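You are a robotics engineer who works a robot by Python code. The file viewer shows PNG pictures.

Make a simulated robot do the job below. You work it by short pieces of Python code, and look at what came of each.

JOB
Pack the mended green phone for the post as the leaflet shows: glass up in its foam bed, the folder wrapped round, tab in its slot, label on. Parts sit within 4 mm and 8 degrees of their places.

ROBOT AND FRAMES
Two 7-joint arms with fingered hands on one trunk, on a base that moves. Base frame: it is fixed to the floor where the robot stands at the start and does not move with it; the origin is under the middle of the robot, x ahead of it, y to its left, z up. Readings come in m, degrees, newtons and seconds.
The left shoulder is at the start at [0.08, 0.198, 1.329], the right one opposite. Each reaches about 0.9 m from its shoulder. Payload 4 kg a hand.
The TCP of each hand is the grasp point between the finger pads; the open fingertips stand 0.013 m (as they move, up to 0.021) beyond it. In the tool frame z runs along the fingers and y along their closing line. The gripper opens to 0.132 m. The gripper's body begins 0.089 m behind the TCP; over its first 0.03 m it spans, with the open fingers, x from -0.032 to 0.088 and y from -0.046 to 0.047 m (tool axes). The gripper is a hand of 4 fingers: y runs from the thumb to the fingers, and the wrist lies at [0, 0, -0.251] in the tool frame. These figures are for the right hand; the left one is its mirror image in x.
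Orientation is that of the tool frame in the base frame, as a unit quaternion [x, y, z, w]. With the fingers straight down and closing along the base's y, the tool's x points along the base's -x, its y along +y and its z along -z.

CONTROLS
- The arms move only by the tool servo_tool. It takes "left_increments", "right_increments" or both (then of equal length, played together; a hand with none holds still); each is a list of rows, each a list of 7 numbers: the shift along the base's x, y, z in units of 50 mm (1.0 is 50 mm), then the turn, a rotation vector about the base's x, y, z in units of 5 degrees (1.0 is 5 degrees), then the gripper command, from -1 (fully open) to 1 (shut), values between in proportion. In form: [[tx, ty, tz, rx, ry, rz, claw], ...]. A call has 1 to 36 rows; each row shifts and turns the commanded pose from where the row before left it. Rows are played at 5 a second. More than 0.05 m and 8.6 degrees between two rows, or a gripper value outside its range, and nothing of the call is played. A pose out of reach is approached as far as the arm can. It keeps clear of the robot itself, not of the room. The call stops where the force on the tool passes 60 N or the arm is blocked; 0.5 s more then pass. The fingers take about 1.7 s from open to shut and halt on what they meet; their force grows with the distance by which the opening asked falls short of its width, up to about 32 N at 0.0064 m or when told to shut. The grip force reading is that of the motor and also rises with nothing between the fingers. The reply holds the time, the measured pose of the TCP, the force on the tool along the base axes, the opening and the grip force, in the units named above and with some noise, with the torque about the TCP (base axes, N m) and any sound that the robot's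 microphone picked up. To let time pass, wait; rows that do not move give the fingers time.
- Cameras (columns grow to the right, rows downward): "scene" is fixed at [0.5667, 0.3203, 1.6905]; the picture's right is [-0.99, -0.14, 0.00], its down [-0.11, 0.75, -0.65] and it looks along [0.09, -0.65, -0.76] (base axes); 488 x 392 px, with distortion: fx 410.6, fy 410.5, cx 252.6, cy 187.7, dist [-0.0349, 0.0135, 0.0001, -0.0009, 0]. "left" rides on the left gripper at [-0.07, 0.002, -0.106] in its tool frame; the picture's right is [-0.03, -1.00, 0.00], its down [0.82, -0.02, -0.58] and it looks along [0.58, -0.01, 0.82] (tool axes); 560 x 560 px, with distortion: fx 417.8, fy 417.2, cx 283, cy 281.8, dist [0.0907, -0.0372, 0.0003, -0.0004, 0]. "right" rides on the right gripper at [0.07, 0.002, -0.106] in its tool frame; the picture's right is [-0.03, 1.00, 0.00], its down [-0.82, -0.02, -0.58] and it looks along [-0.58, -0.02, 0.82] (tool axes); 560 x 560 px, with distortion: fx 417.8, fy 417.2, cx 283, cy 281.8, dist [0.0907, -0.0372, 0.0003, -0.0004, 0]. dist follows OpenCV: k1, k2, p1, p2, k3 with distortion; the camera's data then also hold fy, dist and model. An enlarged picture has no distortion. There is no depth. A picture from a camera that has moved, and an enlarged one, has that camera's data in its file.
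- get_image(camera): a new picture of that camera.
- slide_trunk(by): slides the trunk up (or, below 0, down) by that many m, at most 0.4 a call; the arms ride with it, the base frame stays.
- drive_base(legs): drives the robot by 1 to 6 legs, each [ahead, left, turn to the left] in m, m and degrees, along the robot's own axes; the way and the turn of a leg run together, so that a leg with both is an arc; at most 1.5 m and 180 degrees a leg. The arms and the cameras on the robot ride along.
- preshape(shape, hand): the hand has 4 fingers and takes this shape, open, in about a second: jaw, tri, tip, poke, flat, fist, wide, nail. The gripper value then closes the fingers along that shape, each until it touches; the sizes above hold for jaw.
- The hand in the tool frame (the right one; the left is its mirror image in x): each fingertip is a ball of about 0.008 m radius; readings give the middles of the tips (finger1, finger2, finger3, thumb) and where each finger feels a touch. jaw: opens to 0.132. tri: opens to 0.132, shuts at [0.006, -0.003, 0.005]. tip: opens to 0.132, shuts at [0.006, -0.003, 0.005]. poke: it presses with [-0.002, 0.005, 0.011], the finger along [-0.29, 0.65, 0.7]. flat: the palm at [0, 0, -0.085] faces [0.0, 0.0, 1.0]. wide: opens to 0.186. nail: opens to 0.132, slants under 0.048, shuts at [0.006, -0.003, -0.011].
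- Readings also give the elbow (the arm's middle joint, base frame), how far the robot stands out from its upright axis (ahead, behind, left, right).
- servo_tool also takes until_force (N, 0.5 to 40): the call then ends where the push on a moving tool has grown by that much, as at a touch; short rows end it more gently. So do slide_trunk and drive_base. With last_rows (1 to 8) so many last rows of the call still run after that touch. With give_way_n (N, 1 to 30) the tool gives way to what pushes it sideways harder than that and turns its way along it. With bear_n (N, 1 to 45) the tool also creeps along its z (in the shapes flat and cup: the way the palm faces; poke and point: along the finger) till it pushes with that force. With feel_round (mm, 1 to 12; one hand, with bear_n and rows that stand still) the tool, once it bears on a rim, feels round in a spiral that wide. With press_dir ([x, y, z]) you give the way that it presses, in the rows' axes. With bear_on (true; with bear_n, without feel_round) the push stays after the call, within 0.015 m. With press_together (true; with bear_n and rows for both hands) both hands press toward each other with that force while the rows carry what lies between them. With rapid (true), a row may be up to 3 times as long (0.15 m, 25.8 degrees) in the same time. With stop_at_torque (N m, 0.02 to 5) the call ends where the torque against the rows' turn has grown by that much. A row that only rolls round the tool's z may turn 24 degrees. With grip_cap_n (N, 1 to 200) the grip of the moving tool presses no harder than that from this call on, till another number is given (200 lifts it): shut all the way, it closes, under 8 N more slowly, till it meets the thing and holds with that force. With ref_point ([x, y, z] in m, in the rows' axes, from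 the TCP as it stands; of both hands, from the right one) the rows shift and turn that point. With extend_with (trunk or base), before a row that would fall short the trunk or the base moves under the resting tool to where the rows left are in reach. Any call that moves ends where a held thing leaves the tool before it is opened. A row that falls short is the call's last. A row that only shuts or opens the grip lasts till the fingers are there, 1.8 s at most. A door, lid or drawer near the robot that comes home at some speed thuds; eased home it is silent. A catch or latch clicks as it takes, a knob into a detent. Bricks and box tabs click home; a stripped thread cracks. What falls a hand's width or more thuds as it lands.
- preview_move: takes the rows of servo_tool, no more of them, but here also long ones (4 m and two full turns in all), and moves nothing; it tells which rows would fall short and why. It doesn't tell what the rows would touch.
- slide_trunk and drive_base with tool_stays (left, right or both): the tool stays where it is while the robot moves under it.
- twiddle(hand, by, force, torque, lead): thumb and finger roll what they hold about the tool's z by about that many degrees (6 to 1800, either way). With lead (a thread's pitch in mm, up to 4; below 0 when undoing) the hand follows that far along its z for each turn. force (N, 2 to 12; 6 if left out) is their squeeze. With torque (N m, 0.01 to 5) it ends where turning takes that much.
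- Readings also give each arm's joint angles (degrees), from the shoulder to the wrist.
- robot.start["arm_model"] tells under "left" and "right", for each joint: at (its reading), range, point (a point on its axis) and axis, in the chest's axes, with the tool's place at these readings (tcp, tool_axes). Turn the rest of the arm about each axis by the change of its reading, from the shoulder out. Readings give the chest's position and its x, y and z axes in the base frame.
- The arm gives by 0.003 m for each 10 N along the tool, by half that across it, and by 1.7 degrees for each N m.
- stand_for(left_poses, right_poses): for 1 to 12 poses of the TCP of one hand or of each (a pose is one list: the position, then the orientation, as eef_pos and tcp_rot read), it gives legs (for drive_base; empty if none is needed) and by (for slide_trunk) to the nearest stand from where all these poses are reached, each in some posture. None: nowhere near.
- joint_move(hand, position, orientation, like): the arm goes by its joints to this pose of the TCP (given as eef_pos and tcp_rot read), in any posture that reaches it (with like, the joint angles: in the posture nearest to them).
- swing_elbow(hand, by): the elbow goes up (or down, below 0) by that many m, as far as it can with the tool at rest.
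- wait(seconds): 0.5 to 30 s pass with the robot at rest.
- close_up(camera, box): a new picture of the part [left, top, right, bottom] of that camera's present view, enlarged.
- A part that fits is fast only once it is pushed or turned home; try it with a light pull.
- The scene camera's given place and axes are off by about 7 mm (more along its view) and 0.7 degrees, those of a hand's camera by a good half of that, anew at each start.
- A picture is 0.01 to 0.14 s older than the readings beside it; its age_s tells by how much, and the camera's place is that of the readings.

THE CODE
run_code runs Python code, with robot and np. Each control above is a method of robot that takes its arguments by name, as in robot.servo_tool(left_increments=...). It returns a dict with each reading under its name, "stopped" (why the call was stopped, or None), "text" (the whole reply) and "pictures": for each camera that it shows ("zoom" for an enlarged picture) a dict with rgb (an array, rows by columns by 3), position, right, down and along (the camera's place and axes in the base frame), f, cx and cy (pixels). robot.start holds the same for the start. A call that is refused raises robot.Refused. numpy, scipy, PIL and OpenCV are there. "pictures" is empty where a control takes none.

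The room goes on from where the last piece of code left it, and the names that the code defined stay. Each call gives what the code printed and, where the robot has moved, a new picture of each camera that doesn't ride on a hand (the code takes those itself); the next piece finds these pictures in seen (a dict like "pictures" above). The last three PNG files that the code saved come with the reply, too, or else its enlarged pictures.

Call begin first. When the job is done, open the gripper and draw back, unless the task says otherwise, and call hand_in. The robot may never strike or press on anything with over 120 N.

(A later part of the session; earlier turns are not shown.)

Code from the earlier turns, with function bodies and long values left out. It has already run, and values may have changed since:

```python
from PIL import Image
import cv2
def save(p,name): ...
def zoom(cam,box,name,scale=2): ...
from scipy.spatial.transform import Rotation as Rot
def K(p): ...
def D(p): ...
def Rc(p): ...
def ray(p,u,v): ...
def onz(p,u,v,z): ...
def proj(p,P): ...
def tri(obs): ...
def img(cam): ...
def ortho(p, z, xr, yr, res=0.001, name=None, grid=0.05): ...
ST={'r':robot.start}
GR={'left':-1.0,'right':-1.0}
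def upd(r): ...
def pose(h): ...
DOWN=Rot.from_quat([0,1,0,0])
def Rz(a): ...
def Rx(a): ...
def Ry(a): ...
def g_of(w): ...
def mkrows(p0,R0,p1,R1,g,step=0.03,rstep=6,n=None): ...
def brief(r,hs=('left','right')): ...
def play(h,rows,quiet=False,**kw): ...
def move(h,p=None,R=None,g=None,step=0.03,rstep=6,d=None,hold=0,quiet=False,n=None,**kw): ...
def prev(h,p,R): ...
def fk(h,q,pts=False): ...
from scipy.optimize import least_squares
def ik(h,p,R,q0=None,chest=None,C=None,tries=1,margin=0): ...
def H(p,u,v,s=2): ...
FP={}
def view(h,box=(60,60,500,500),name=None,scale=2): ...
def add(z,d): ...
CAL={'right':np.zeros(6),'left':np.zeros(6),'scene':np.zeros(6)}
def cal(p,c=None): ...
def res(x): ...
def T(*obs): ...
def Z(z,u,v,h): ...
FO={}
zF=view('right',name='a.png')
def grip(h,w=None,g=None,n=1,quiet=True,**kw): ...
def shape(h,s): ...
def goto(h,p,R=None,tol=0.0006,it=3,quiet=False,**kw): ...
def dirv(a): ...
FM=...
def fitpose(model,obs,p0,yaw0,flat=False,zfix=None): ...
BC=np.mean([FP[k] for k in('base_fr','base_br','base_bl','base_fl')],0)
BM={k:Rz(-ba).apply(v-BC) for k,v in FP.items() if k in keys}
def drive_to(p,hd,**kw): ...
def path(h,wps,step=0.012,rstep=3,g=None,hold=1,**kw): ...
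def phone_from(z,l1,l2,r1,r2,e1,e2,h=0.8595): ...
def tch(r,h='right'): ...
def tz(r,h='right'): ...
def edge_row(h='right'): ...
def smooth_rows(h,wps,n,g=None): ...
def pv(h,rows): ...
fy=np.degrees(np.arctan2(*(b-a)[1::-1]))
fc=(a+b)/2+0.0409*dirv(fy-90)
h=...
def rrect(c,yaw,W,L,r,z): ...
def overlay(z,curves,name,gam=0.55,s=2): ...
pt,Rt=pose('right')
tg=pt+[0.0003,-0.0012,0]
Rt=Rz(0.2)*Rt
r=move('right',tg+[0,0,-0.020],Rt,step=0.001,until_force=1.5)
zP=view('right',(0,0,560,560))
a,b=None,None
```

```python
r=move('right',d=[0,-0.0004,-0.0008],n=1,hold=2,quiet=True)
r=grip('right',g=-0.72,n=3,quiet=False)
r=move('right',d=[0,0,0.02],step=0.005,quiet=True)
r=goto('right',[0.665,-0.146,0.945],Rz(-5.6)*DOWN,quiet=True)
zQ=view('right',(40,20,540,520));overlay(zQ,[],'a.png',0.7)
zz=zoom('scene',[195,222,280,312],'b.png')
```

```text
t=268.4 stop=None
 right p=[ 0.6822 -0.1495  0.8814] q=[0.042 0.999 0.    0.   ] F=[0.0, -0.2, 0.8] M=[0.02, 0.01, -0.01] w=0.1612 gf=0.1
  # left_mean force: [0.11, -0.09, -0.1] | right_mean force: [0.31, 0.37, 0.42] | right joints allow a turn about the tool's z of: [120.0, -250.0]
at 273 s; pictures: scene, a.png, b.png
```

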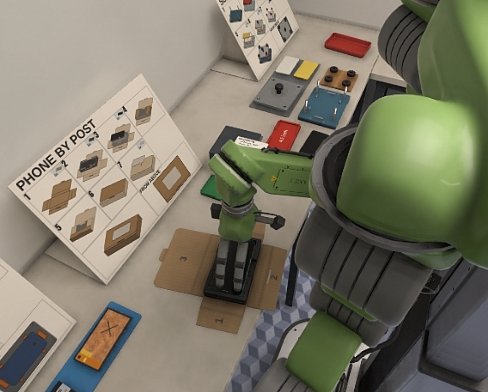

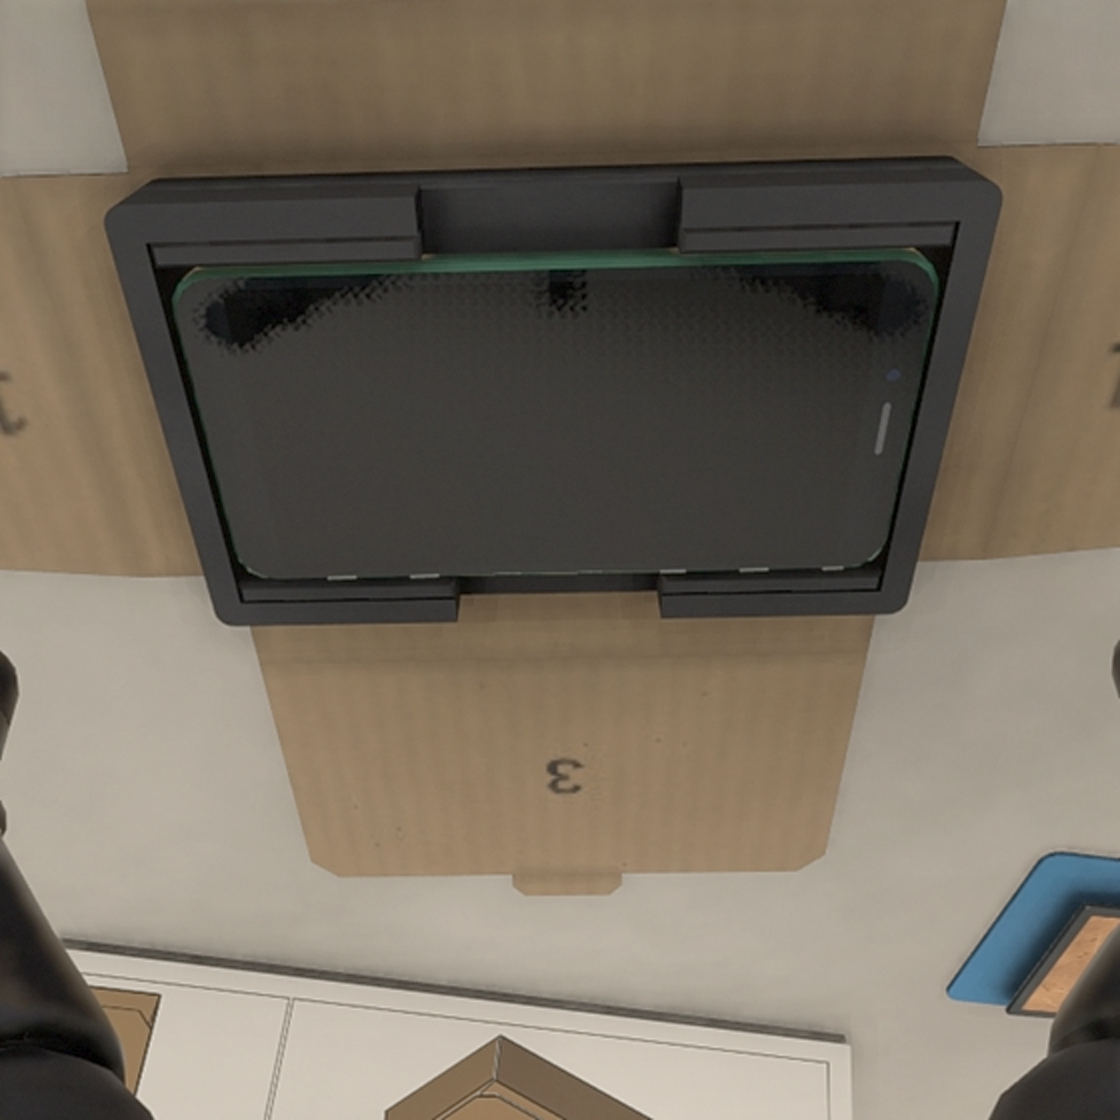

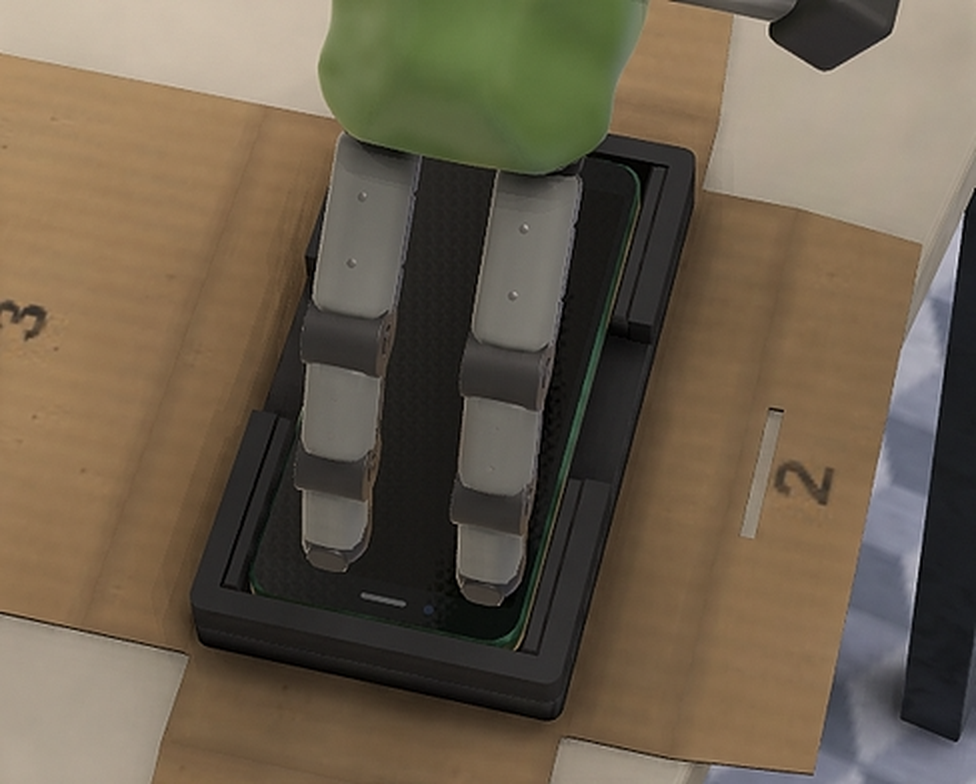

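```python
shape('right','jaw');grip('right',0.104,n=3,grip_cap_n=200)
FCn=np.array([0.681,-0.1476,0]);Rq=Rz(-5.6)*DOWN
r=goto('right',FCn+[0,0,0.894],Rq,step=0.012,quiet=True)
r=move('right',FCn+[0,0,0.875],Rq,step=0.0015,until_force=1.5)
for f in (3,6,10,15):
    r=play('right',[[0]*6+[GR['right']]]*8,bear_n=f,quiet=True);print(f,r['right_eef_pos'],r.get('right_mean force'),r.get('right_touch'),[k for k in r if 'sound' in k or 'heard' in k])
print(r['text'][-300:])
```

```text
t=281.1 stop=stopped in row 7 (right hand): the force on the tool changed by as much as was asked; the commanded pose now lies on the row's line, as far along as the tool got
 right p=[ 0.68   -0.1479  0.8858] q=[0.049 0.999 0.001 0.   ] F=[0.5, 0.3, 0.6] M=[-0.05, 0.01, -0.02] w=0.1035 gf=0.0
  # right_touch: [-, -, [-0.0186, -0.0652, 0.0138], -] | right joints allow a turn about the tool's z of: [120.0, -250.0] | stopped in row 7 (right hand): the force on the tool changed by as much as was asked; the commanded pose now lies on the row's line, as far along as the tool got
3 [0.6804, -0.1469, 0.8865] [-0.25, 0.07, 2.32] [None, [-0.0183, 0.0637, 0.0129], [-0.018, -0.0638, 0.0138], None] []
6 [0.6803, -0.1469, 0.8864] [0.24, 0.16, 5.15] [[0.0195, 0.0643, 0.0129], None, [-0.0176, -0.0639, 0.0125], None] []
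10 [0.6806, -0.1468, 0.8863] [-0.62, -0.09, 9.9] [[0.0193, 0.0642, 0.0135], [-0.0151, 0.064, 0.0122], [-0.0166, -0.0643, 0.014], None] []
15 [0.6805, -0.147, 0.8865] [-0.32, -1.22, 14.32] [[0.0202, 0.0639, 0.0132], None, [-0.017, -0.0633, 0.0145], None] []
bout the tool's z of: [120.0, -250.0]
trunk travel left (down, up): [-0.77, 0.07]
robot x, y, heading: [0.3605, -0.0677, -15.6]
stands out: [0.383, 0.275, 0.672, 0.313]
chest position: [0.3576, -0.0714, 1.3601]
chest axes: [[0.9645, -0.2639, 0.0001], [0.2639, 0.9645, -0.0013], [0.0003, 0.0013, 1.0]]
at 289 s; pictures: scene
```

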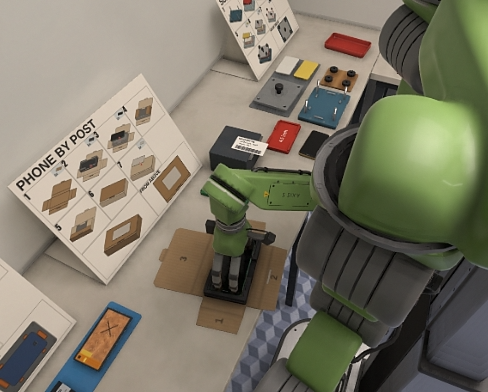

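```python
def on_vplane(z,u,v,p,nrm):
    o,d=ray(*H(cal(z),u,v));return o+d*((np.array(p)-o)@nrm)/(d@nrm)
# far inner wall in zF (foam on table)
wp=FO['in_bl'];print(on_vplane(zF,597,743,wp,dirv(71.2)),on_vplane(zF,597,717,wp,dirv(71.2)))
r=move('right',d=[0,0,0.03],step=0.006,quiet=True)
r=goto('right',[0.63,-0.143,0.905],Rz(-5.6)*Ry(-25)*DOWN,quiet=True)
grip('right',0.13,n=2)
zQ=view('right',(130,130,450,450));overlay(zQ,[],'a.png',0.5)
```

```text
[ 0.6027 -0.3117  0.8716] [ 0.6024 -0.3116  0.8621]
at 295 s; pictures: scene, a.png
```

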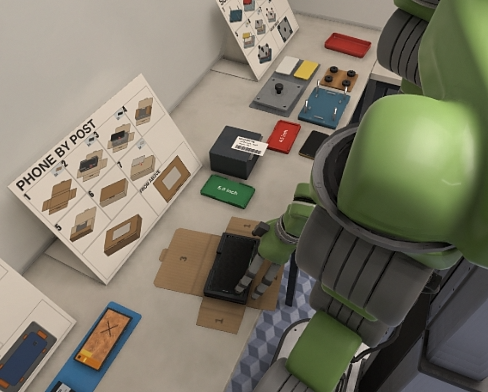

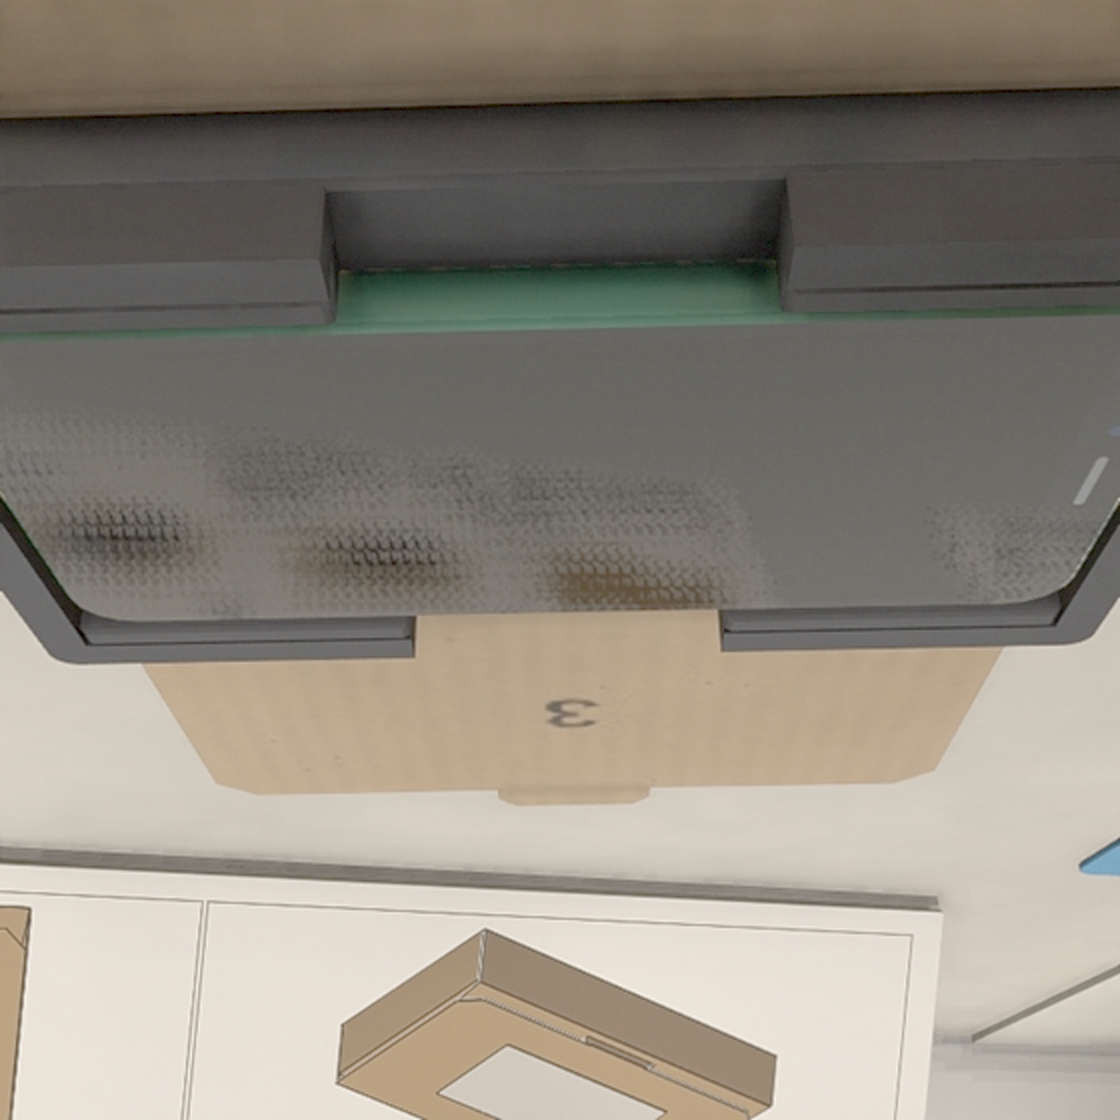

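```python
r=move('right',[0.62,-0.30,0.98],Rz(-10)*DOWN,quiet=True)
r=upd(robot.drive_base(legs=[[-0.14,0,0]]))
r=drive_to(BC[:2]-0.475*dirv(-5.6)[:2],-5.6)
r=upd(robot.slide_trunk(by=0.02))
r=move('right',[0.56,-0.40,0.99],Rz(-5.6)*DOWN,quiet=True)
r=move('left',[0.60,0.15,0.98],Rz(174.4)*DOWN,quiet=True)
r=goto('left',[0.60,-0.14,0.98],Rz(174.4)*DOWN);print(r['left_joint angles'],r['chest position'])
zL1=view('left',(40,40,520,520),name='a.png')
r=goto('left',[0.70,-0.04,0.975],Rz(104)*DOWN)
zL2=view('left',(40,40,520,520),name='b.png')
r=goto('left',[0.66,-0.19,0.975],Rz(235)*DOWN)
zL3=view('left',(40,40,520,520),name='c.png')
```

```text
t=300.6 stop=None
 left p=[0.4435 0.4634 0.9609] q=[ 0.996 -0.094 -0.001 -0.002] F=[0.3, -1.2, 0.5] M=[0.0, -0.01, -0.04] w=0.1318 gf=0.0
 right p=[ 0.5033 -0.2801  0.982 ] q=[0.001 1.    0.    0.   ] F=[-0.5, 0.3, -0.2] M=[0.0, -0.02, 0.02] w=0.1289 gf=0.0
[0.2051, -0.0985, -5.8] [0.2064, -0.1025, 1.3557]
t=310.6 stop=None
 left p=[ 0.6003 -0.1392  0.9803] q=[ 0.999 -0.052 -0.004  0.   ] F=[0.7, -0.1, 0.2] M=[-0.03, -0.03, -0.01] w=0.1318 gf=0.0
  # left joints allow a turn about the tool's z of: [250.0, -120.0]
[-32.0, -17.1, 56.5, 76.6, 111.7, 157.8, 53.1] [0.2068, -0.0996, 1.3983]
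t=315.7 stop=None
 left p=[ 0.6978 -0.0416  0.9753] q=[ 0.789 -0.615 -0.001 -0.002] F=[-0.4, 0.4, -0.5] M=[-0.01, 0.0, 0.01] w=0.1318 gf=0.0
  # left joints allow a turn about the tool's z of: [160.0, -210.0]
t=322.8 stop=None
 left p=[ 0.6603 -0.1911  0.9748] q=[0.887 0.462 0.    0.001] F=[-0.3, 0.3, -0.7] M=[0.01, -0.02, -0.02] w=0.1318 gf=0.0
  # left joints allow a turn about the tool's z of: [310.0, -60.0]
at 323 s; pictures: scene, a.png, b.png, c.png
```

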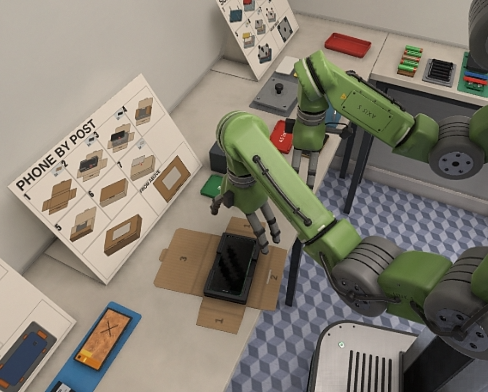

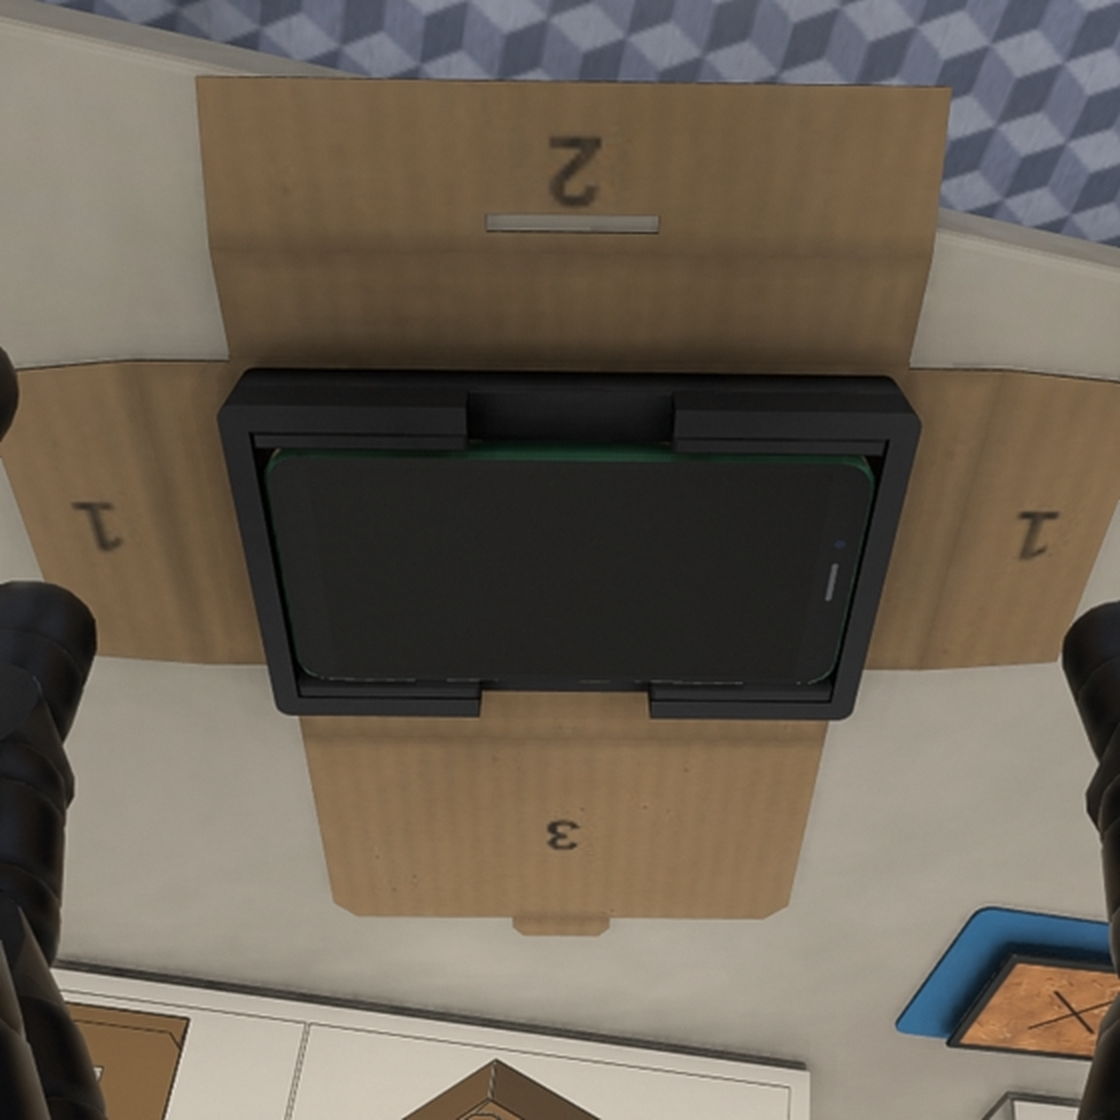

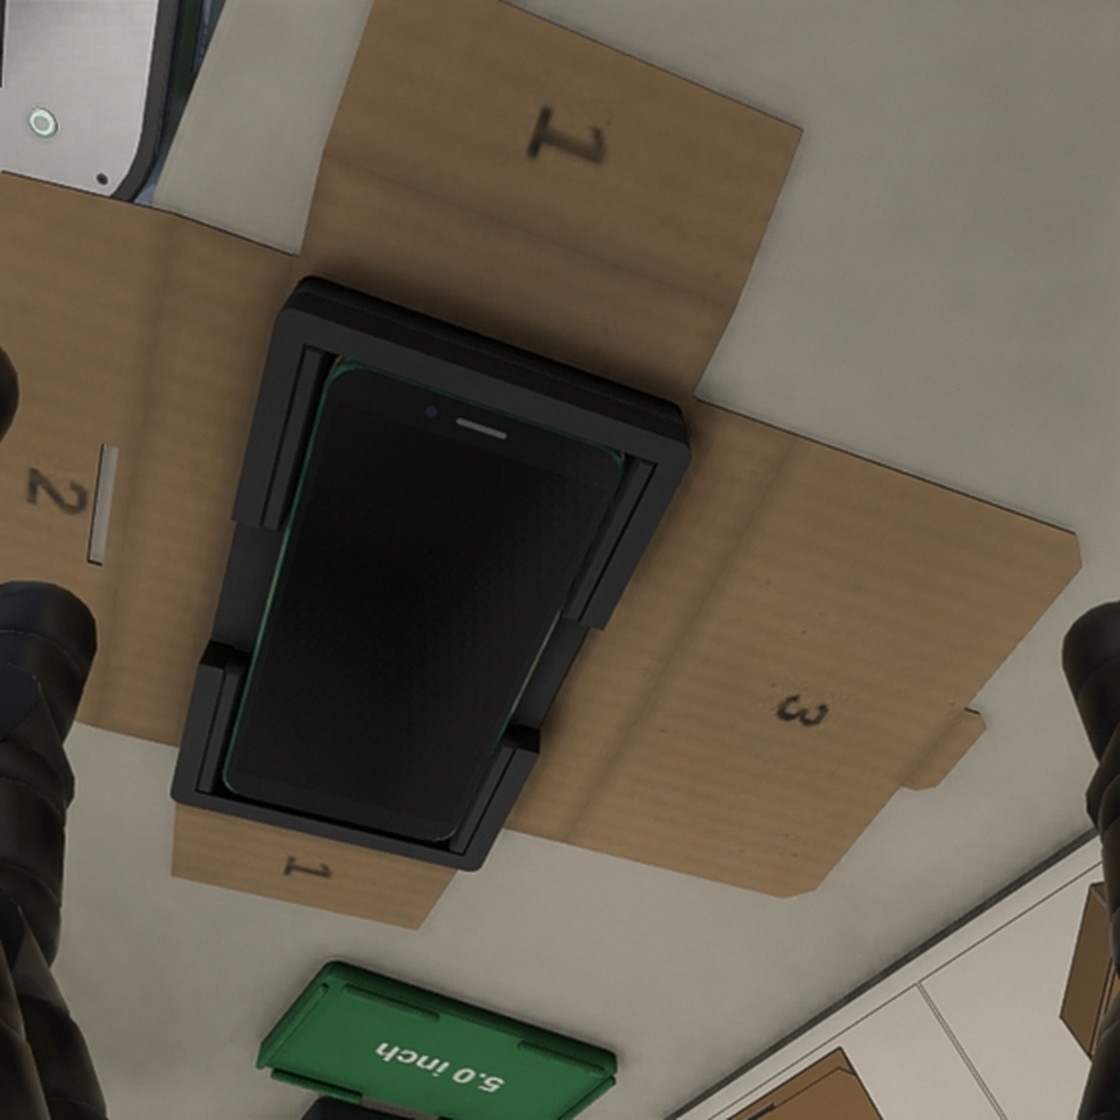

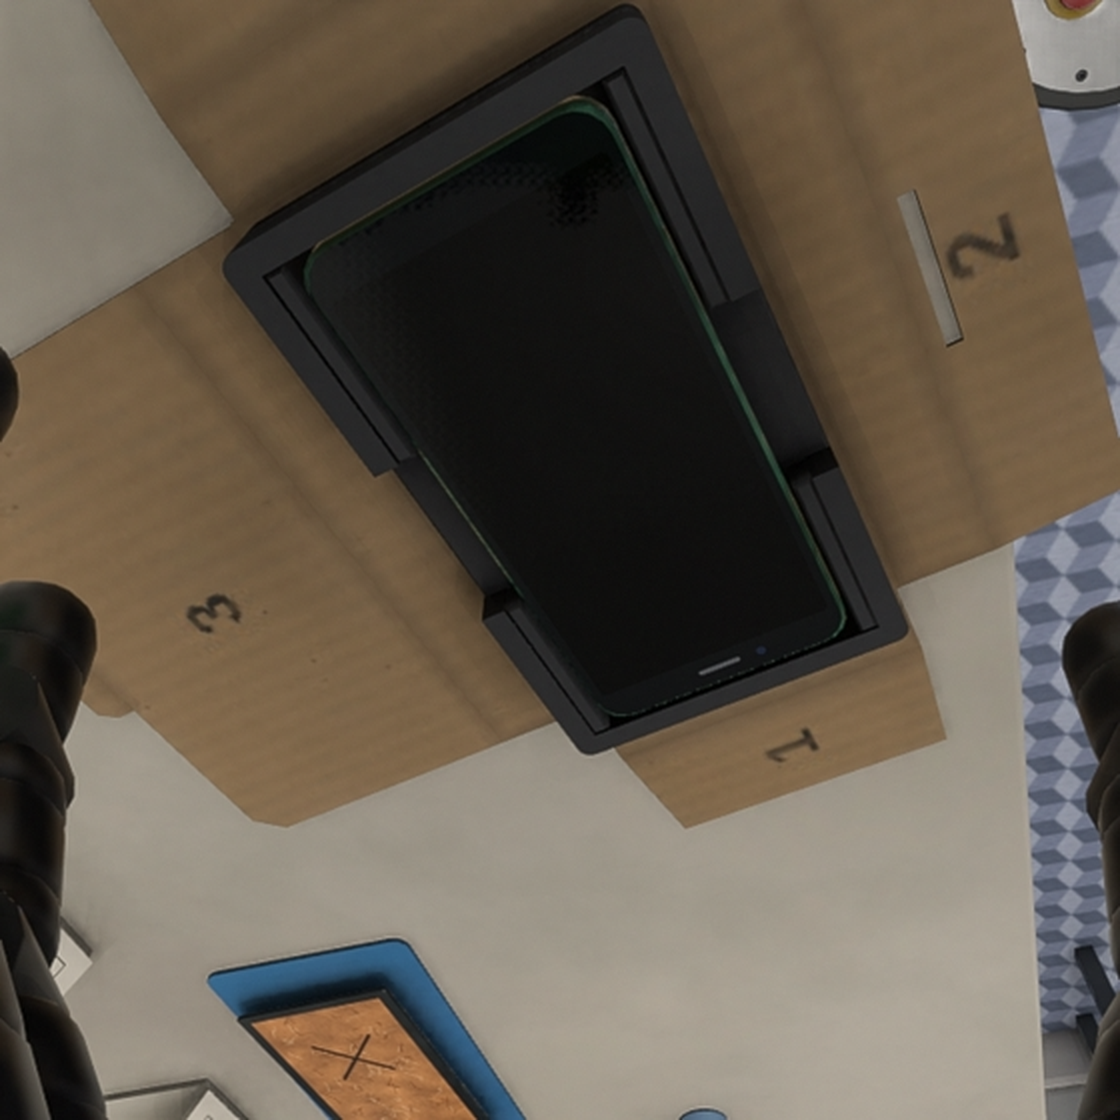

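```python
oL=[(zL1,{'base_fr':(229,360),'base_fl':(910,368),'F_tip_r':(196,76),'F_tip_l':(951,88),'slot_r_in':(486,232),'slot_l_in':(659,234),'lid_r1':(334,904),'lid_r2':(357,916),'lid_l1':(789,906),'lid_l2':(765,918),'tab_r0':(512,917)}),
(zL2,{'base_fl':(300,255),'base_bl':(695,398),'L_tip_b':(803,129),'R_tip_f':(172,875),'R_tip_b':(418,929),'lid_l1':(1076,534),'lid_l2':(1081,566),'lid_r1':(784,898),'lid_r2':(815,890),'slot_l_in':(118,447),'slot_r_in':(103,565),'tab_l0':(966,709)}),
(zL3,{'base_br':(233,220),'L_tip_b':(686,828),'L_tip_f':(946,738),'lid_l1':(287,827),'lid_l2':(252,820),'slot_r_in':(897,197),'slot_l_in':(947,347)})]
oF=[(zL1,{'in_fr':(250,432),'in_fl':(890,441),'in_br':(299,699),'in_bl':(832,702),'gap_br':(480,716),'gap_bl':(652,717)}),
(zL2,{'in_fl':(303,344),'in_bl':(657,462),'in_fr':(197,789),'in_br':(465,855),'gap_fl':(231,519),'gap_bl':(603,630)}),
(zL3,{'in_br':(262,274),'in_fr':(627,67),'in_fl':(878,627),'in_bl':(598,734),'gap_br':(375,477),'gap_bl':(482,619)})]
def res(x):
    c=x[:6];out=[]
    for obs,M,q in ((oL,BM,x[6:10]),(oF,FM,x[10:14])):
        for z,d in obs:
            for k,(u,v) in d.items():
                _,uu,vv=H(z,u,v);out+=list(proj(cal(z,c),q[:3]+Rz(q[3]).apply(M[k]))[0]-[uu,vv])
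    return np.r_[out,c[:3]/0.004*0.5,c[3:]/0.007*0.5,(x[8]-0.8515)/0.001]
s=least_squares(res,np.r_[np.zeros(6),BC,-5.6,0.681,-0.147,0.8728,-5.6],loss='soft_l1',x_scale=[.001]*9+[.1]+[.001]*3+[.1])
print(s.x,np.std(s.fun));CAL['left']=s.x[:6].copy()
FO_=s.x[6:9].copy();FO_[2]=0.8515;FA=s.x[9]
print('foam offset in folder frame',Rz(-FA).apply(s.x[10:13]-FO_))
def W(X,Y,Zz=0): return FO_+Rz(FA).apply([X,Y,Zz])
def Wi(p): return Rz(-FA).apply(np.array(p)-FO_)
```

```text
[-0.0046 -0.0038  0.008   0.0013 -0.0071  0.0068  0.6805 -0.149   0.8517 -4.6777  0.681  -0.1488  0.8735 -4.7196] 0.7124944024891784
foam offset in folder frame [0.0004 0.0002 0.022 ]
at 323 s; pictures: none, as the robot has not moved
```

```python
def RR(tilt=0,pitch=0,yaw=0): return Rz(FA+yaw)*Rx(tilt)*Ry(pitch)*DOWN       # right: camera toward robot
def RL(tilt=0,pitch=0,yaw=0): return Rz(FA+yaw)*Rx(tilt)*Ry(pitch)*Rz(180)*DOWN
def at(P,R,tp): return np.array(P)-R.apply(tp)
def tipw(h,tp): p,R=pose(h);return Wi(p+R.apply(tp))
r=move('left',W(0,0.04,0.10),RL(-15),quiet=True)
grip('left',0.012,n=3)
r=goto('left',W(0,0.042,0.045),RL(-15),quiet=True)
r=move('left',W(0,0.042,0.028),RL(-15),step=0.002,until_force=2)
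r=play('left',[[0]*6+[GR['left']]]*8,bear_n=8,bear_on=True,press_dir=[0,0,-1])
grip('right',0.075,n=3)
TP=np.array([0,-0.0455,0.005])
R_=RR(35)
r=move('right',at(W(-0.01,-0.16,0.09),R_,TP),R_,quiet=True)
r=goto('right',at(W(-0.01,-0.16,0.022),R_,TP),R_,step=0.015);tch(r)
save(img('right'),'a.png')
```

```text
t=333.0 stop=stopped in row 6 (left hand): the force on the tool changed by as much as was asked; the commanded pose now lies on the row's line, as far along as the tool got
 left p=[ 0.6845 -0.1077  0.8906] q=[ 0.991 -0.041 -0.005  0.13 ] F=[-0.4, 0.5, 0.6] M=[0.02, -0.02, -0.02] w=0.0114 gf=0.0
  # left_touch: [-, -, -, [-0.0188, -0.0163, 0.014]] | left joints allow a turn about the tool's z of: [240.0, -110.0] | stopped in row 6 (left hand): the force on the tool changed by as much as was asked; the commanded pose now lies on the row's line, as far along as the tool got
t=334.7 stop=None
 left p=[ 0.6863 -0.1068  0.8895] q=[ 0.991 -0.041 -0.004  0.13 ] F=[-0.2, 1.7, 8.8] M=[0.11, 0.09, -0.01] w=0.0120 gf=0.1
  # left_mean force: [0.28, 1.42, 6.88] | left_still pressing with: 8 | left_touch: [-, -, [0.0165, -0.0117, 0.0143], [-0.0186, -0.0151, 0.0144]] | right_mean force: [-0.14, -0.04, -0.07] | left joints allow a turn about the tool's z of: [240.0, -110.0]
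t=342.7 stop=None
 right p=[ 0.661  -0.2724  0.9033] q=[0.039 0.952 0.302 0.013] F=[-0.2, 0.8, -1.3] M=[-0.02, -0.03, -0.03] w=0.0747 gf=0.1
  # left_still pressing with: 8 | left_touch: [-, -, -, [-0.0177, -0.0156, 0.0149]] | right joints allow a turn about the tool's z of: [130.0, -200.0]
   w 0.0747 gf 0.1 touch None tips [[0.0177, 0.045, 0.0047], [-0.0178, 0.0453, 0.0047], [-0.0182, -0.0453, 0.006], [0.019, -0.0449, 0.0066]]
at 343 s; pictures: scene, a.png
```

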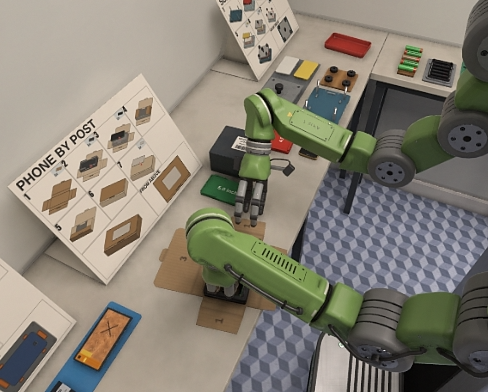

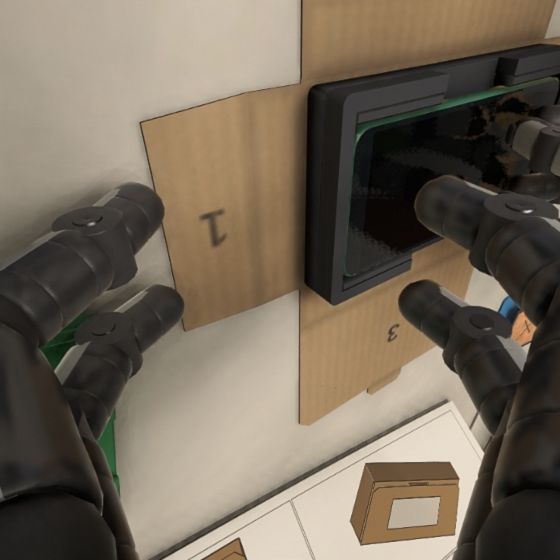

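```python
def tw(r,h):
    p=np.array(r[h+'_eef_pos']);R=Rot.from_quat(r[h+'_tcp_rot']);t=r.get(h+'_touch') or [None]*4
    print('  tips',[list((Wi(p+R.apply(a))*1000).round(1)) for a in r[h+'_fingertips']].__repr__().replace('np.float64','').replace('(','').replace(')',''))
    print('  touch',[None if a is None else list((Wi(p+R.apply(a))*1000).round(1)) for a in t].__repr__().replace('np.float64','').replace('(','').replace(')',''),'F',r.get(h+'_mean force',r[h+'_force']))
r=move('right',d=[0,0,-0.02],step=0.002,until_force=1.5,quiet=True)
r=play('right',[[0]*6+[GR['right']]]*8,bear_n=3,press_dir=[0,0,-1],quiet=True);tw(r,'right')
zz=view('right',(60,100,320,360),name='a.png')
zz=zoom('scene',[215,185,285,245],'b.png')
save(img('left'),'c.png')
```

```text
t=345.2 stop=stopped in row 10 (right hand): the force on the tool changed by as much as was asked; the commanded pose now lies on the row's line, as far along as the tool got
 right p=[ 0.6602 -0.2721  0.8905] q=[0.039 0.952 0.302 0.013] F=[0.3, -0.2, 0.4] M=[-0.02, 0.01, -0.03] w=0.0746 gf=0.2
  # left_still pressing with: 8 | left_touch: [-, -, -, [-0.0158, -0.0148, 0.014]] | right_touch: [-, -, -, [0.0142, -0.0504, 0.0131]] | right joints allow a turn about the tool's z of: [130.0, -200.0] | stopped in row 10 (right hand): the force on the tool changed by as much as was asked; the commanded pose now lies on the row's line, as far along as the tool got
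  tips [[-27.5, -84.8, 59.3], [8.0, -84.7, 59.5], [8.2, -158.2, 6.5], [-28.0, -158.9, 7.6]]
  touch [None, None, None, [-30.1, -156.7, -2.0]] F [0.0, -0.3, 2.59]
at 348 s; pictures: scene, a.png, b.png, c.png
```

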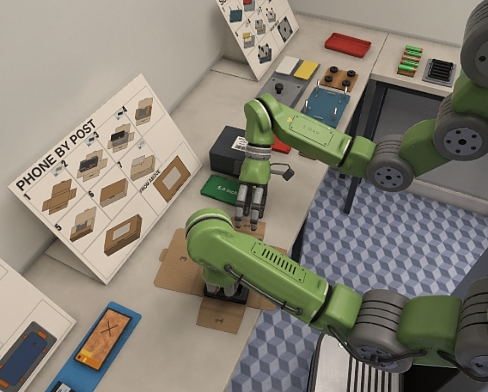

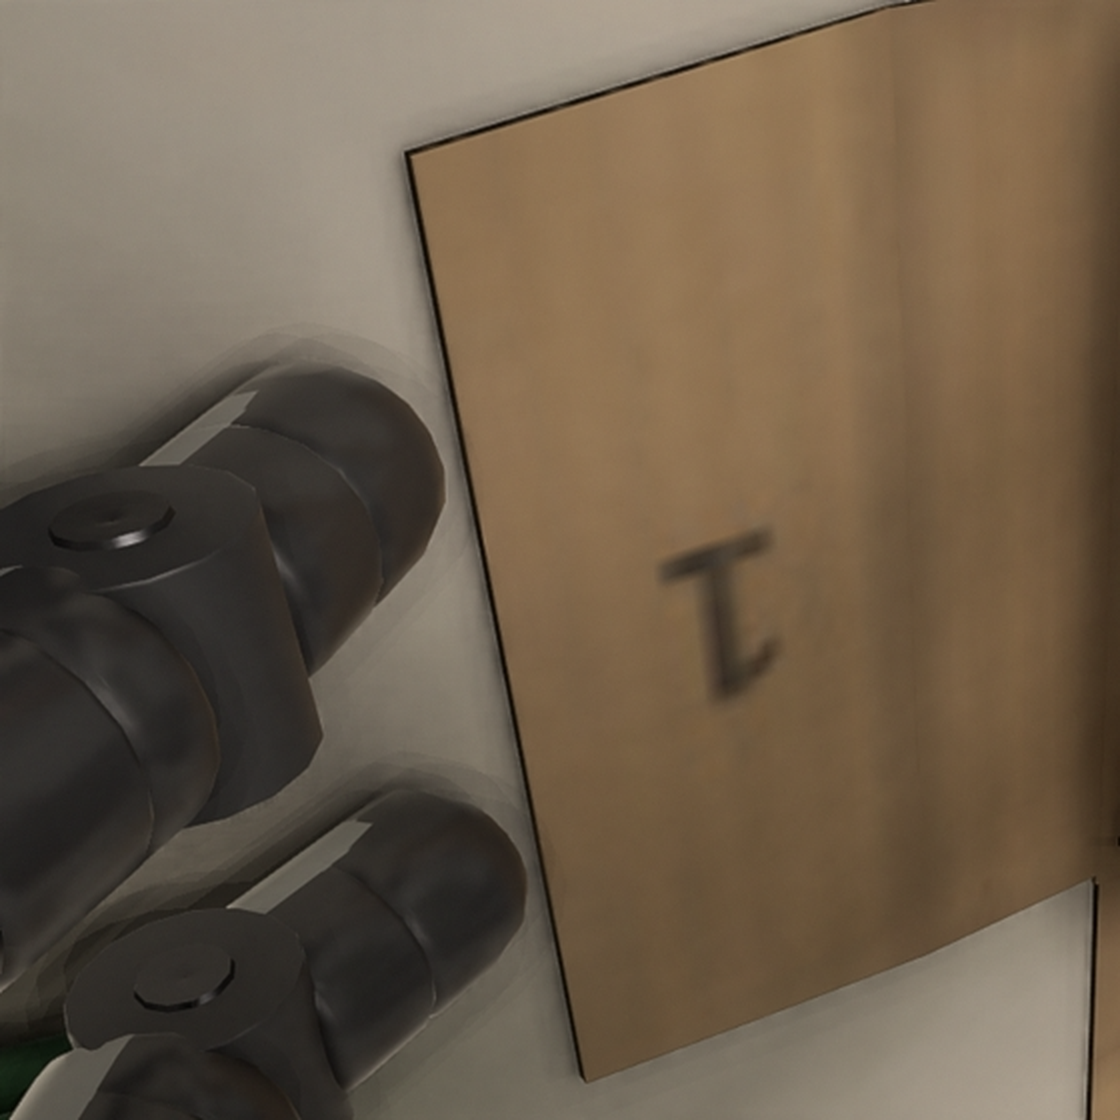

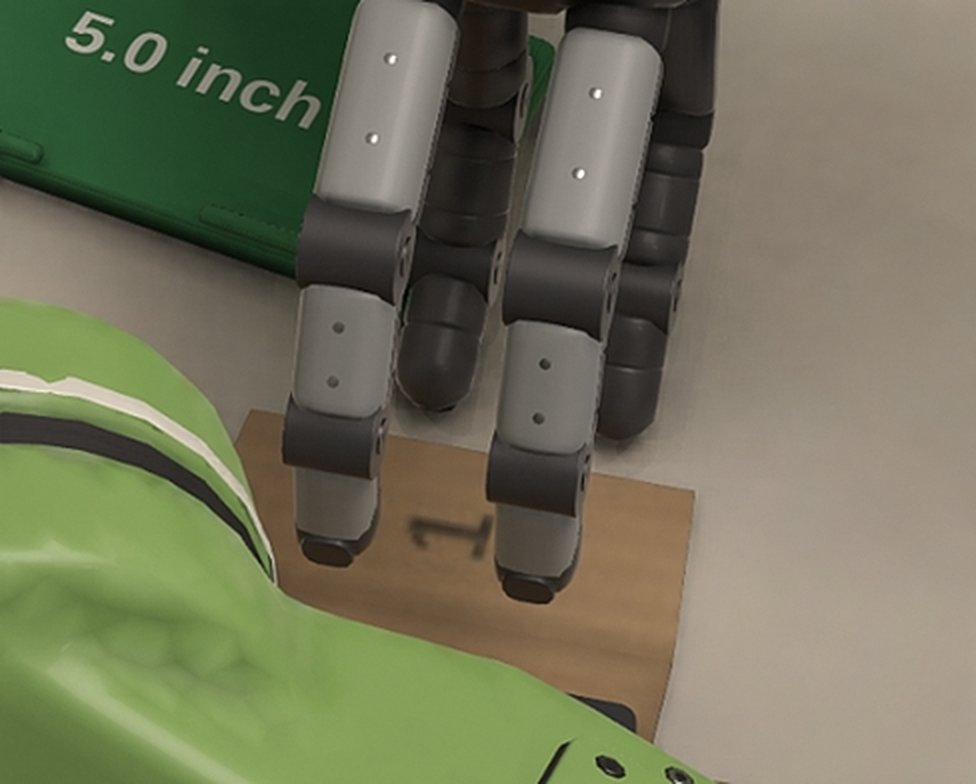

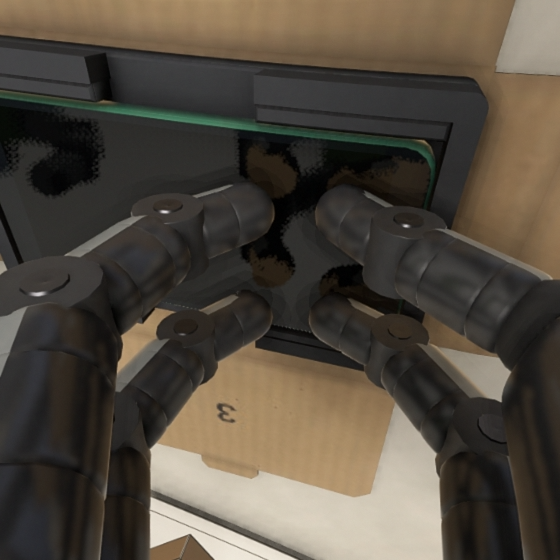

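```python
def drow(dX,dY,dZ,g,rv=(0,0,0)): return list(Rz(FA).apply([dX,dY,dZ])/0.05)+list(Rz(FA).apply(rv)/5)+[g]
g=GR['right']
for d in (0.006,0.002,0.002,0.002,0.002):
    n=int(round(d/0.001))
    r=play('right',[drow(0,0.001,0,g)]*n+[[0]*6+[g]]*3,bear_n=3,press_dir=[0,0,-1],quiet=True);tw(r,'right')
zz=view('right',(60,100,320,360),name='a.png')
zz=zoom('scene',[215,185,285,245],'b.png')
```

```text
tips [[-27.6, -78.9, 60.9], [7.9, -78.7, 61.1], [8.3, -152.1, 8.0], [-28.3, -153.2, 8.6]]
  touch [None, None, None, [-29.2, -152.9, -1.0]] F [-0.27, -0.59, 1.83]
  tips [[-27.7, -78.9, 60.9], [7.8, -78.7, 61.1], [8.2, -152.1, 8.0], [-28.4, -153.2, 8.6]]
  touch [None, None, None, [-31.0, -151.1, -1.9]] F [0.7, 0.5, 1.0]
  tips [[-27.7, -78.8, 60.9], [7.8, -78.6, 61.1], [8.2, -152.0, 8.0], [-28.4, -153.1, 8.6]]
  touch [None, None, None, None] F [0.0, 0.3, -0.5]
  tips [[-27.6, -78.8, 60.9], [7.9, -78.6, 61.1], [8.3, -152.0, 8.0], [-28.3, -153.1, 8.6]]
  touch [None, None, None, None] F [-0.1, 0.2, -0.2]
  tips [[-27.5, -78.9, 60.9], [8.0, -78.7, 61.1], [8.4, -152.1, 8.0], [-27.4, -151.0, 7.7]]
  touch [None, None, None, None] F [-0.1, 0.3, 0.2]
at 352 s; pictures: scene, a.png, b.png
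```

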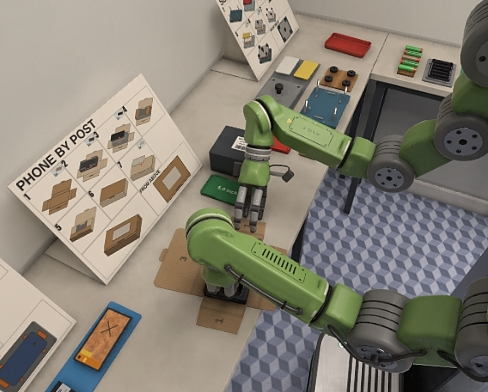

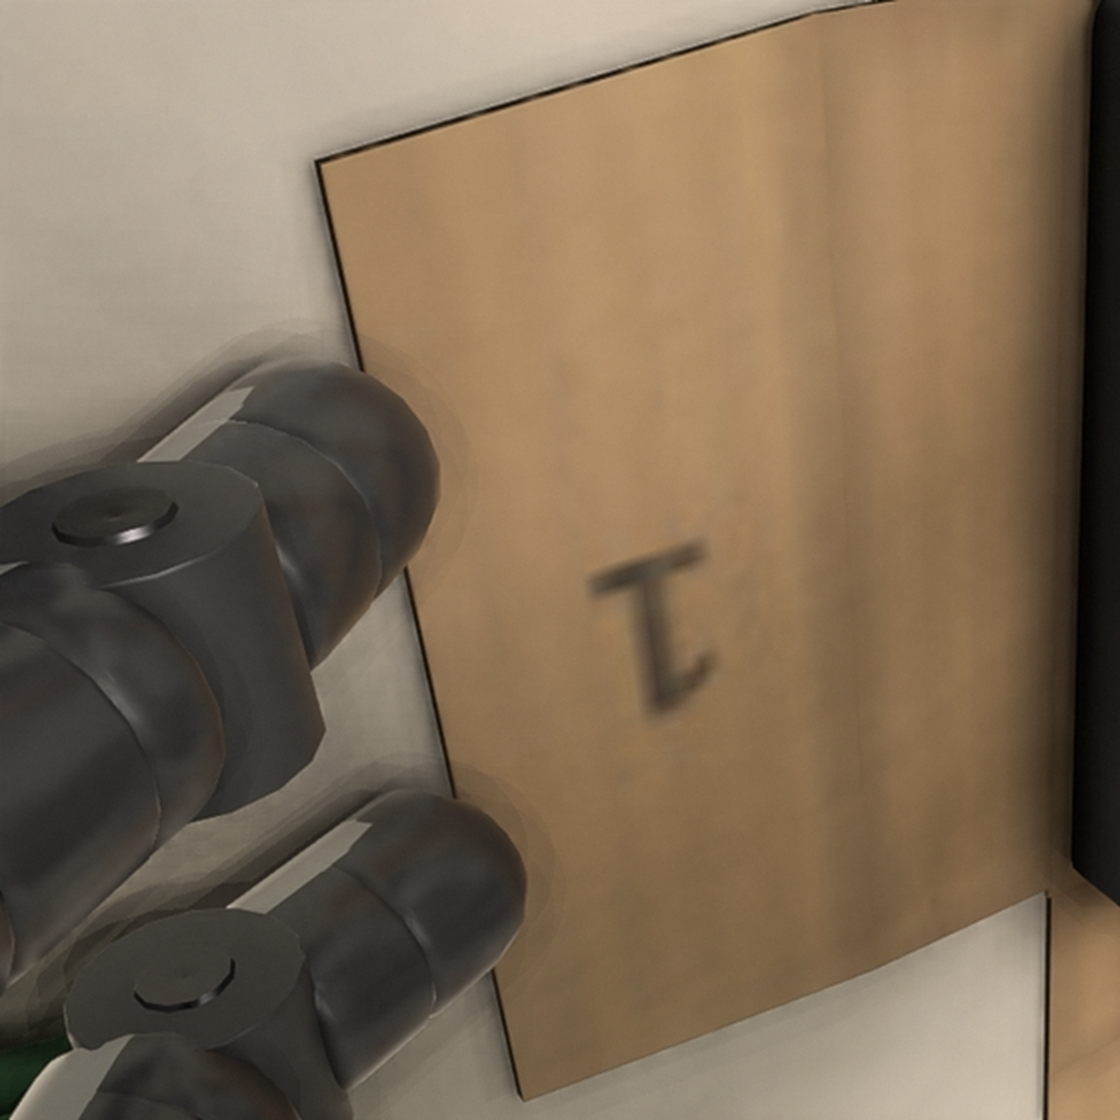

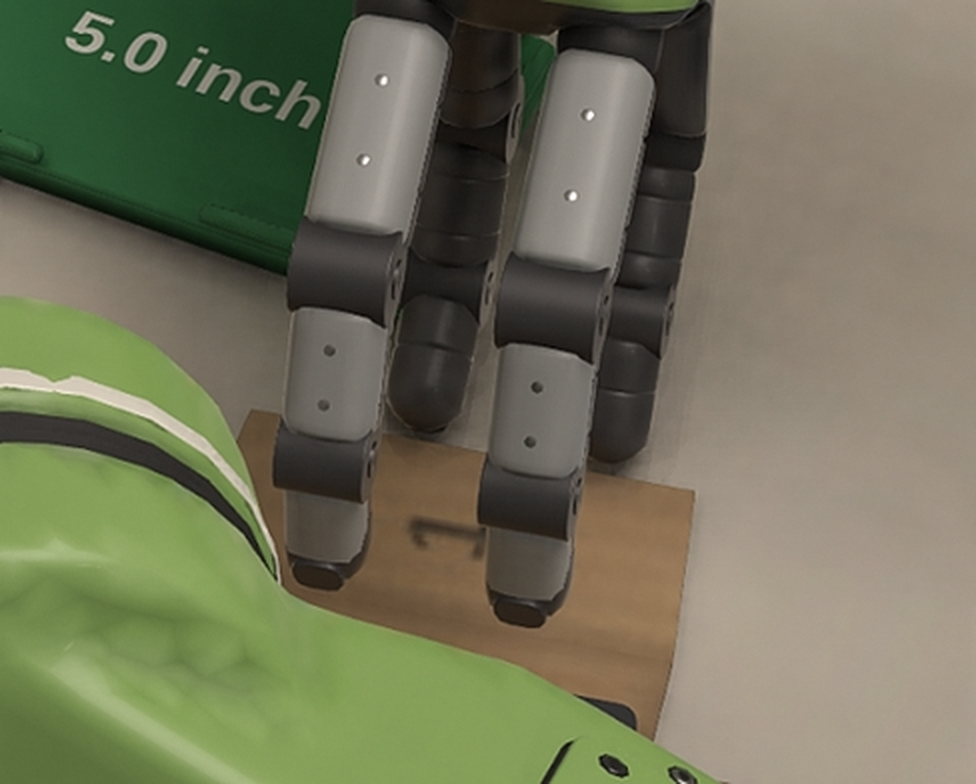

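```python
print(r['text'])
```

```text
t: 351.9
left_eef_pos: [0.6861, -0.1075, 0.8891]
left_tcp_rot: [0.991, -0.041, -0.007, 0.13]
left_force: [0.5, -0.5, 6.6]
left_still pressing with: 8
left_moment: [0.07, 0.09, 0.01]
left_grip_width: 0.0131
left_grip_force: 0.0
left_shape: jaw
left_fingertips: [[-0.0181, 0.0143, 0.0043], [0.018, 0.0142, 0.0043], [0.0182, -0.0138, 0.0051], [-0.018, -0.0141, 0.0057]]
left_touch: [-, -, -, [-0.0178, -0.0159, 0.0136]]
left_joint angles: [-13.4, -4.5, 36.3, 74.9, 148.7, 128.7, 61.9]
left_elbow: [0.4025, 0.054, 1.0801]
right_eef_pos: [0.6611, -0.2662, 0.8904]
right_tcp_rot: [0.039, 0.953, 0.301, 0.013]
right_force: [-0.1, 0.3, 0.2]
right_moment: [-0.02, 0.01, 0.01]
right_grip_width: 0.0754
right_grip_force: 0.0
right_shape: jaw
right_fingertips: [[0.0177, 0.045, 0.0047], [-0.0178, 0.0453, 0.0047], [-0.0182, -0.0453, 0.006], [0.0176, -0.0446, 0.0068]]
right_joint angles: [10.0, -1.9, 24.2, 81.0, 164.9, 136.3, 37.6]
right_elbow: [0.3538, -0.3285, 1.0621]
right hand out of reach, approached as far as the arm can: row 1 (row 1: joint 5 at its end (1 is at the shoulder); short by 0.001 m and 0.0 degrees)
right joints allow a turn about the tool's z of: [130.0, -200.0]
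trunk travel left (down, up): [-0.78, 0.06]
robot x, y, heading: [0.2052, -0.0982, -5.8]
stands out: [0.536, 0.275, 0.279, 0.324]
chest position: [0.2065, -0.0997, 1.37]
chest axes: [[0.9953, -0.0965, -0.0015], [0.0965, 0.9953, 0.0004], [0.0014, -0.0006, 1.0]]
at 352 s; pictures: none, as the robot has not moved
```

```python
def play(h,rows,quiet=False,**kw):
    r=None
    for i in range(0,len(rows),36):
        r=upd(robot.servo_tool(**{h+'_increments':[[float(x) for x in q] for q in rows[i:i+36]]},**kw))
        if r['stopped'] or 'out of reach' in r['text']: break
    GR[h]=rows[-1][6]
    if not quiet or r['stopped'] or 'out of reach' in r['text']: brief(r,(h,))
    return r
ch=np.array(ST['r']['chest position'])
for dz in (0,-0.05,-0.08,-0.11):
    print('dz',dz)
    for h,p,R in (('right',at(W(-0.01,-0.145,0.008),RR(35),TP),RR(35)),('right',at(W(-0.01,-0.13,0.05),RR(0),TP),RR(0)),('right',at(W(0,-0.06,0.035),RR(25),TP),RR(25)),
                  ('left',pose('left')[0],pose('left')[1]),('left',at(W(-0.01,0.145,0.008),RL(-35),TP),RL(-35)),('left',at(W(-0.01,0.13,0.05),RL(0),TP),RL(0))):
        e,q=ik(h,p,R,chest=ch+[0,0,dz]);print('  ',h,round(e,3),q.round())
```

```text
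dz 0
   right 0.0 [  9.   5.  11.  89. 164. 138.  38.]
   right 0.0 [-15.  -5.  37.  78. 123. 145.  47.]
   right 0.0 [ -9.   1.  25.  84. 157. 132.  58.]
   left 0.0 [-13.  -4.  36.  74. 149. 128.  62.]
   left 0.005 [  8.  15. -12. 104. 164. 138.  42.]
   left 0.0 [-17.  -9.  48.  70. 127. 139.  54.]
dz -0.05
   right 0.0 [  9.  -3.  31.  83. 158. 148.  35.]
   right 0.0 [-15.  -9.  53.  72. 113. 156.  38.]
   right 0.0 [ -9.  -0.  32.  85. 149. 145.  52.]
   left 0.0 [-13.  -6.  45.  74. 142. 140.  56.]
   left 0.0 [  8. -10.  41.  78. 162. 141.  41.]
   left 0.0 [-17. -11.  57.  69. 116. 153.  44.]
dz -0.08
   right 0.0 [  9.  -6.  39.  81. 153. 155.  31.]
   right 0.0 [-15. -14.  68.  62. 113. 156.  38.]
   right 0.0 [ -9.  -2.  40.  83. 144. 152.  48.]
   left 0.0 [-13.  -7.  50.  73. 137. 147.  51.]
   left 0.0 [  8. -11.  46.  78. 158. 148.  38.]
   left 0.0 [-17. -16.  71.  59. 116. 153.  44.]
dz -0.11
   right 0.0 [  9.  -9.  50.  76. 149. 160.  28.]
   right 0.0 [-15. -17.  80.  54. 112. 158.  36.]
   right 0.0 [ -9.  -4.  49.  78. 139. 158.  43.]
   left 0.0 [-13.  -8.  58.  69. 131. 153.  47.]
   left 0.0 [  8. -10.  49.  79. 151. 157.  34.]
   left 0.0 [-17. -18.  83.  51. 115. 154.  42.]
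at 352 s; pictures: none, as the robot has not moved
```

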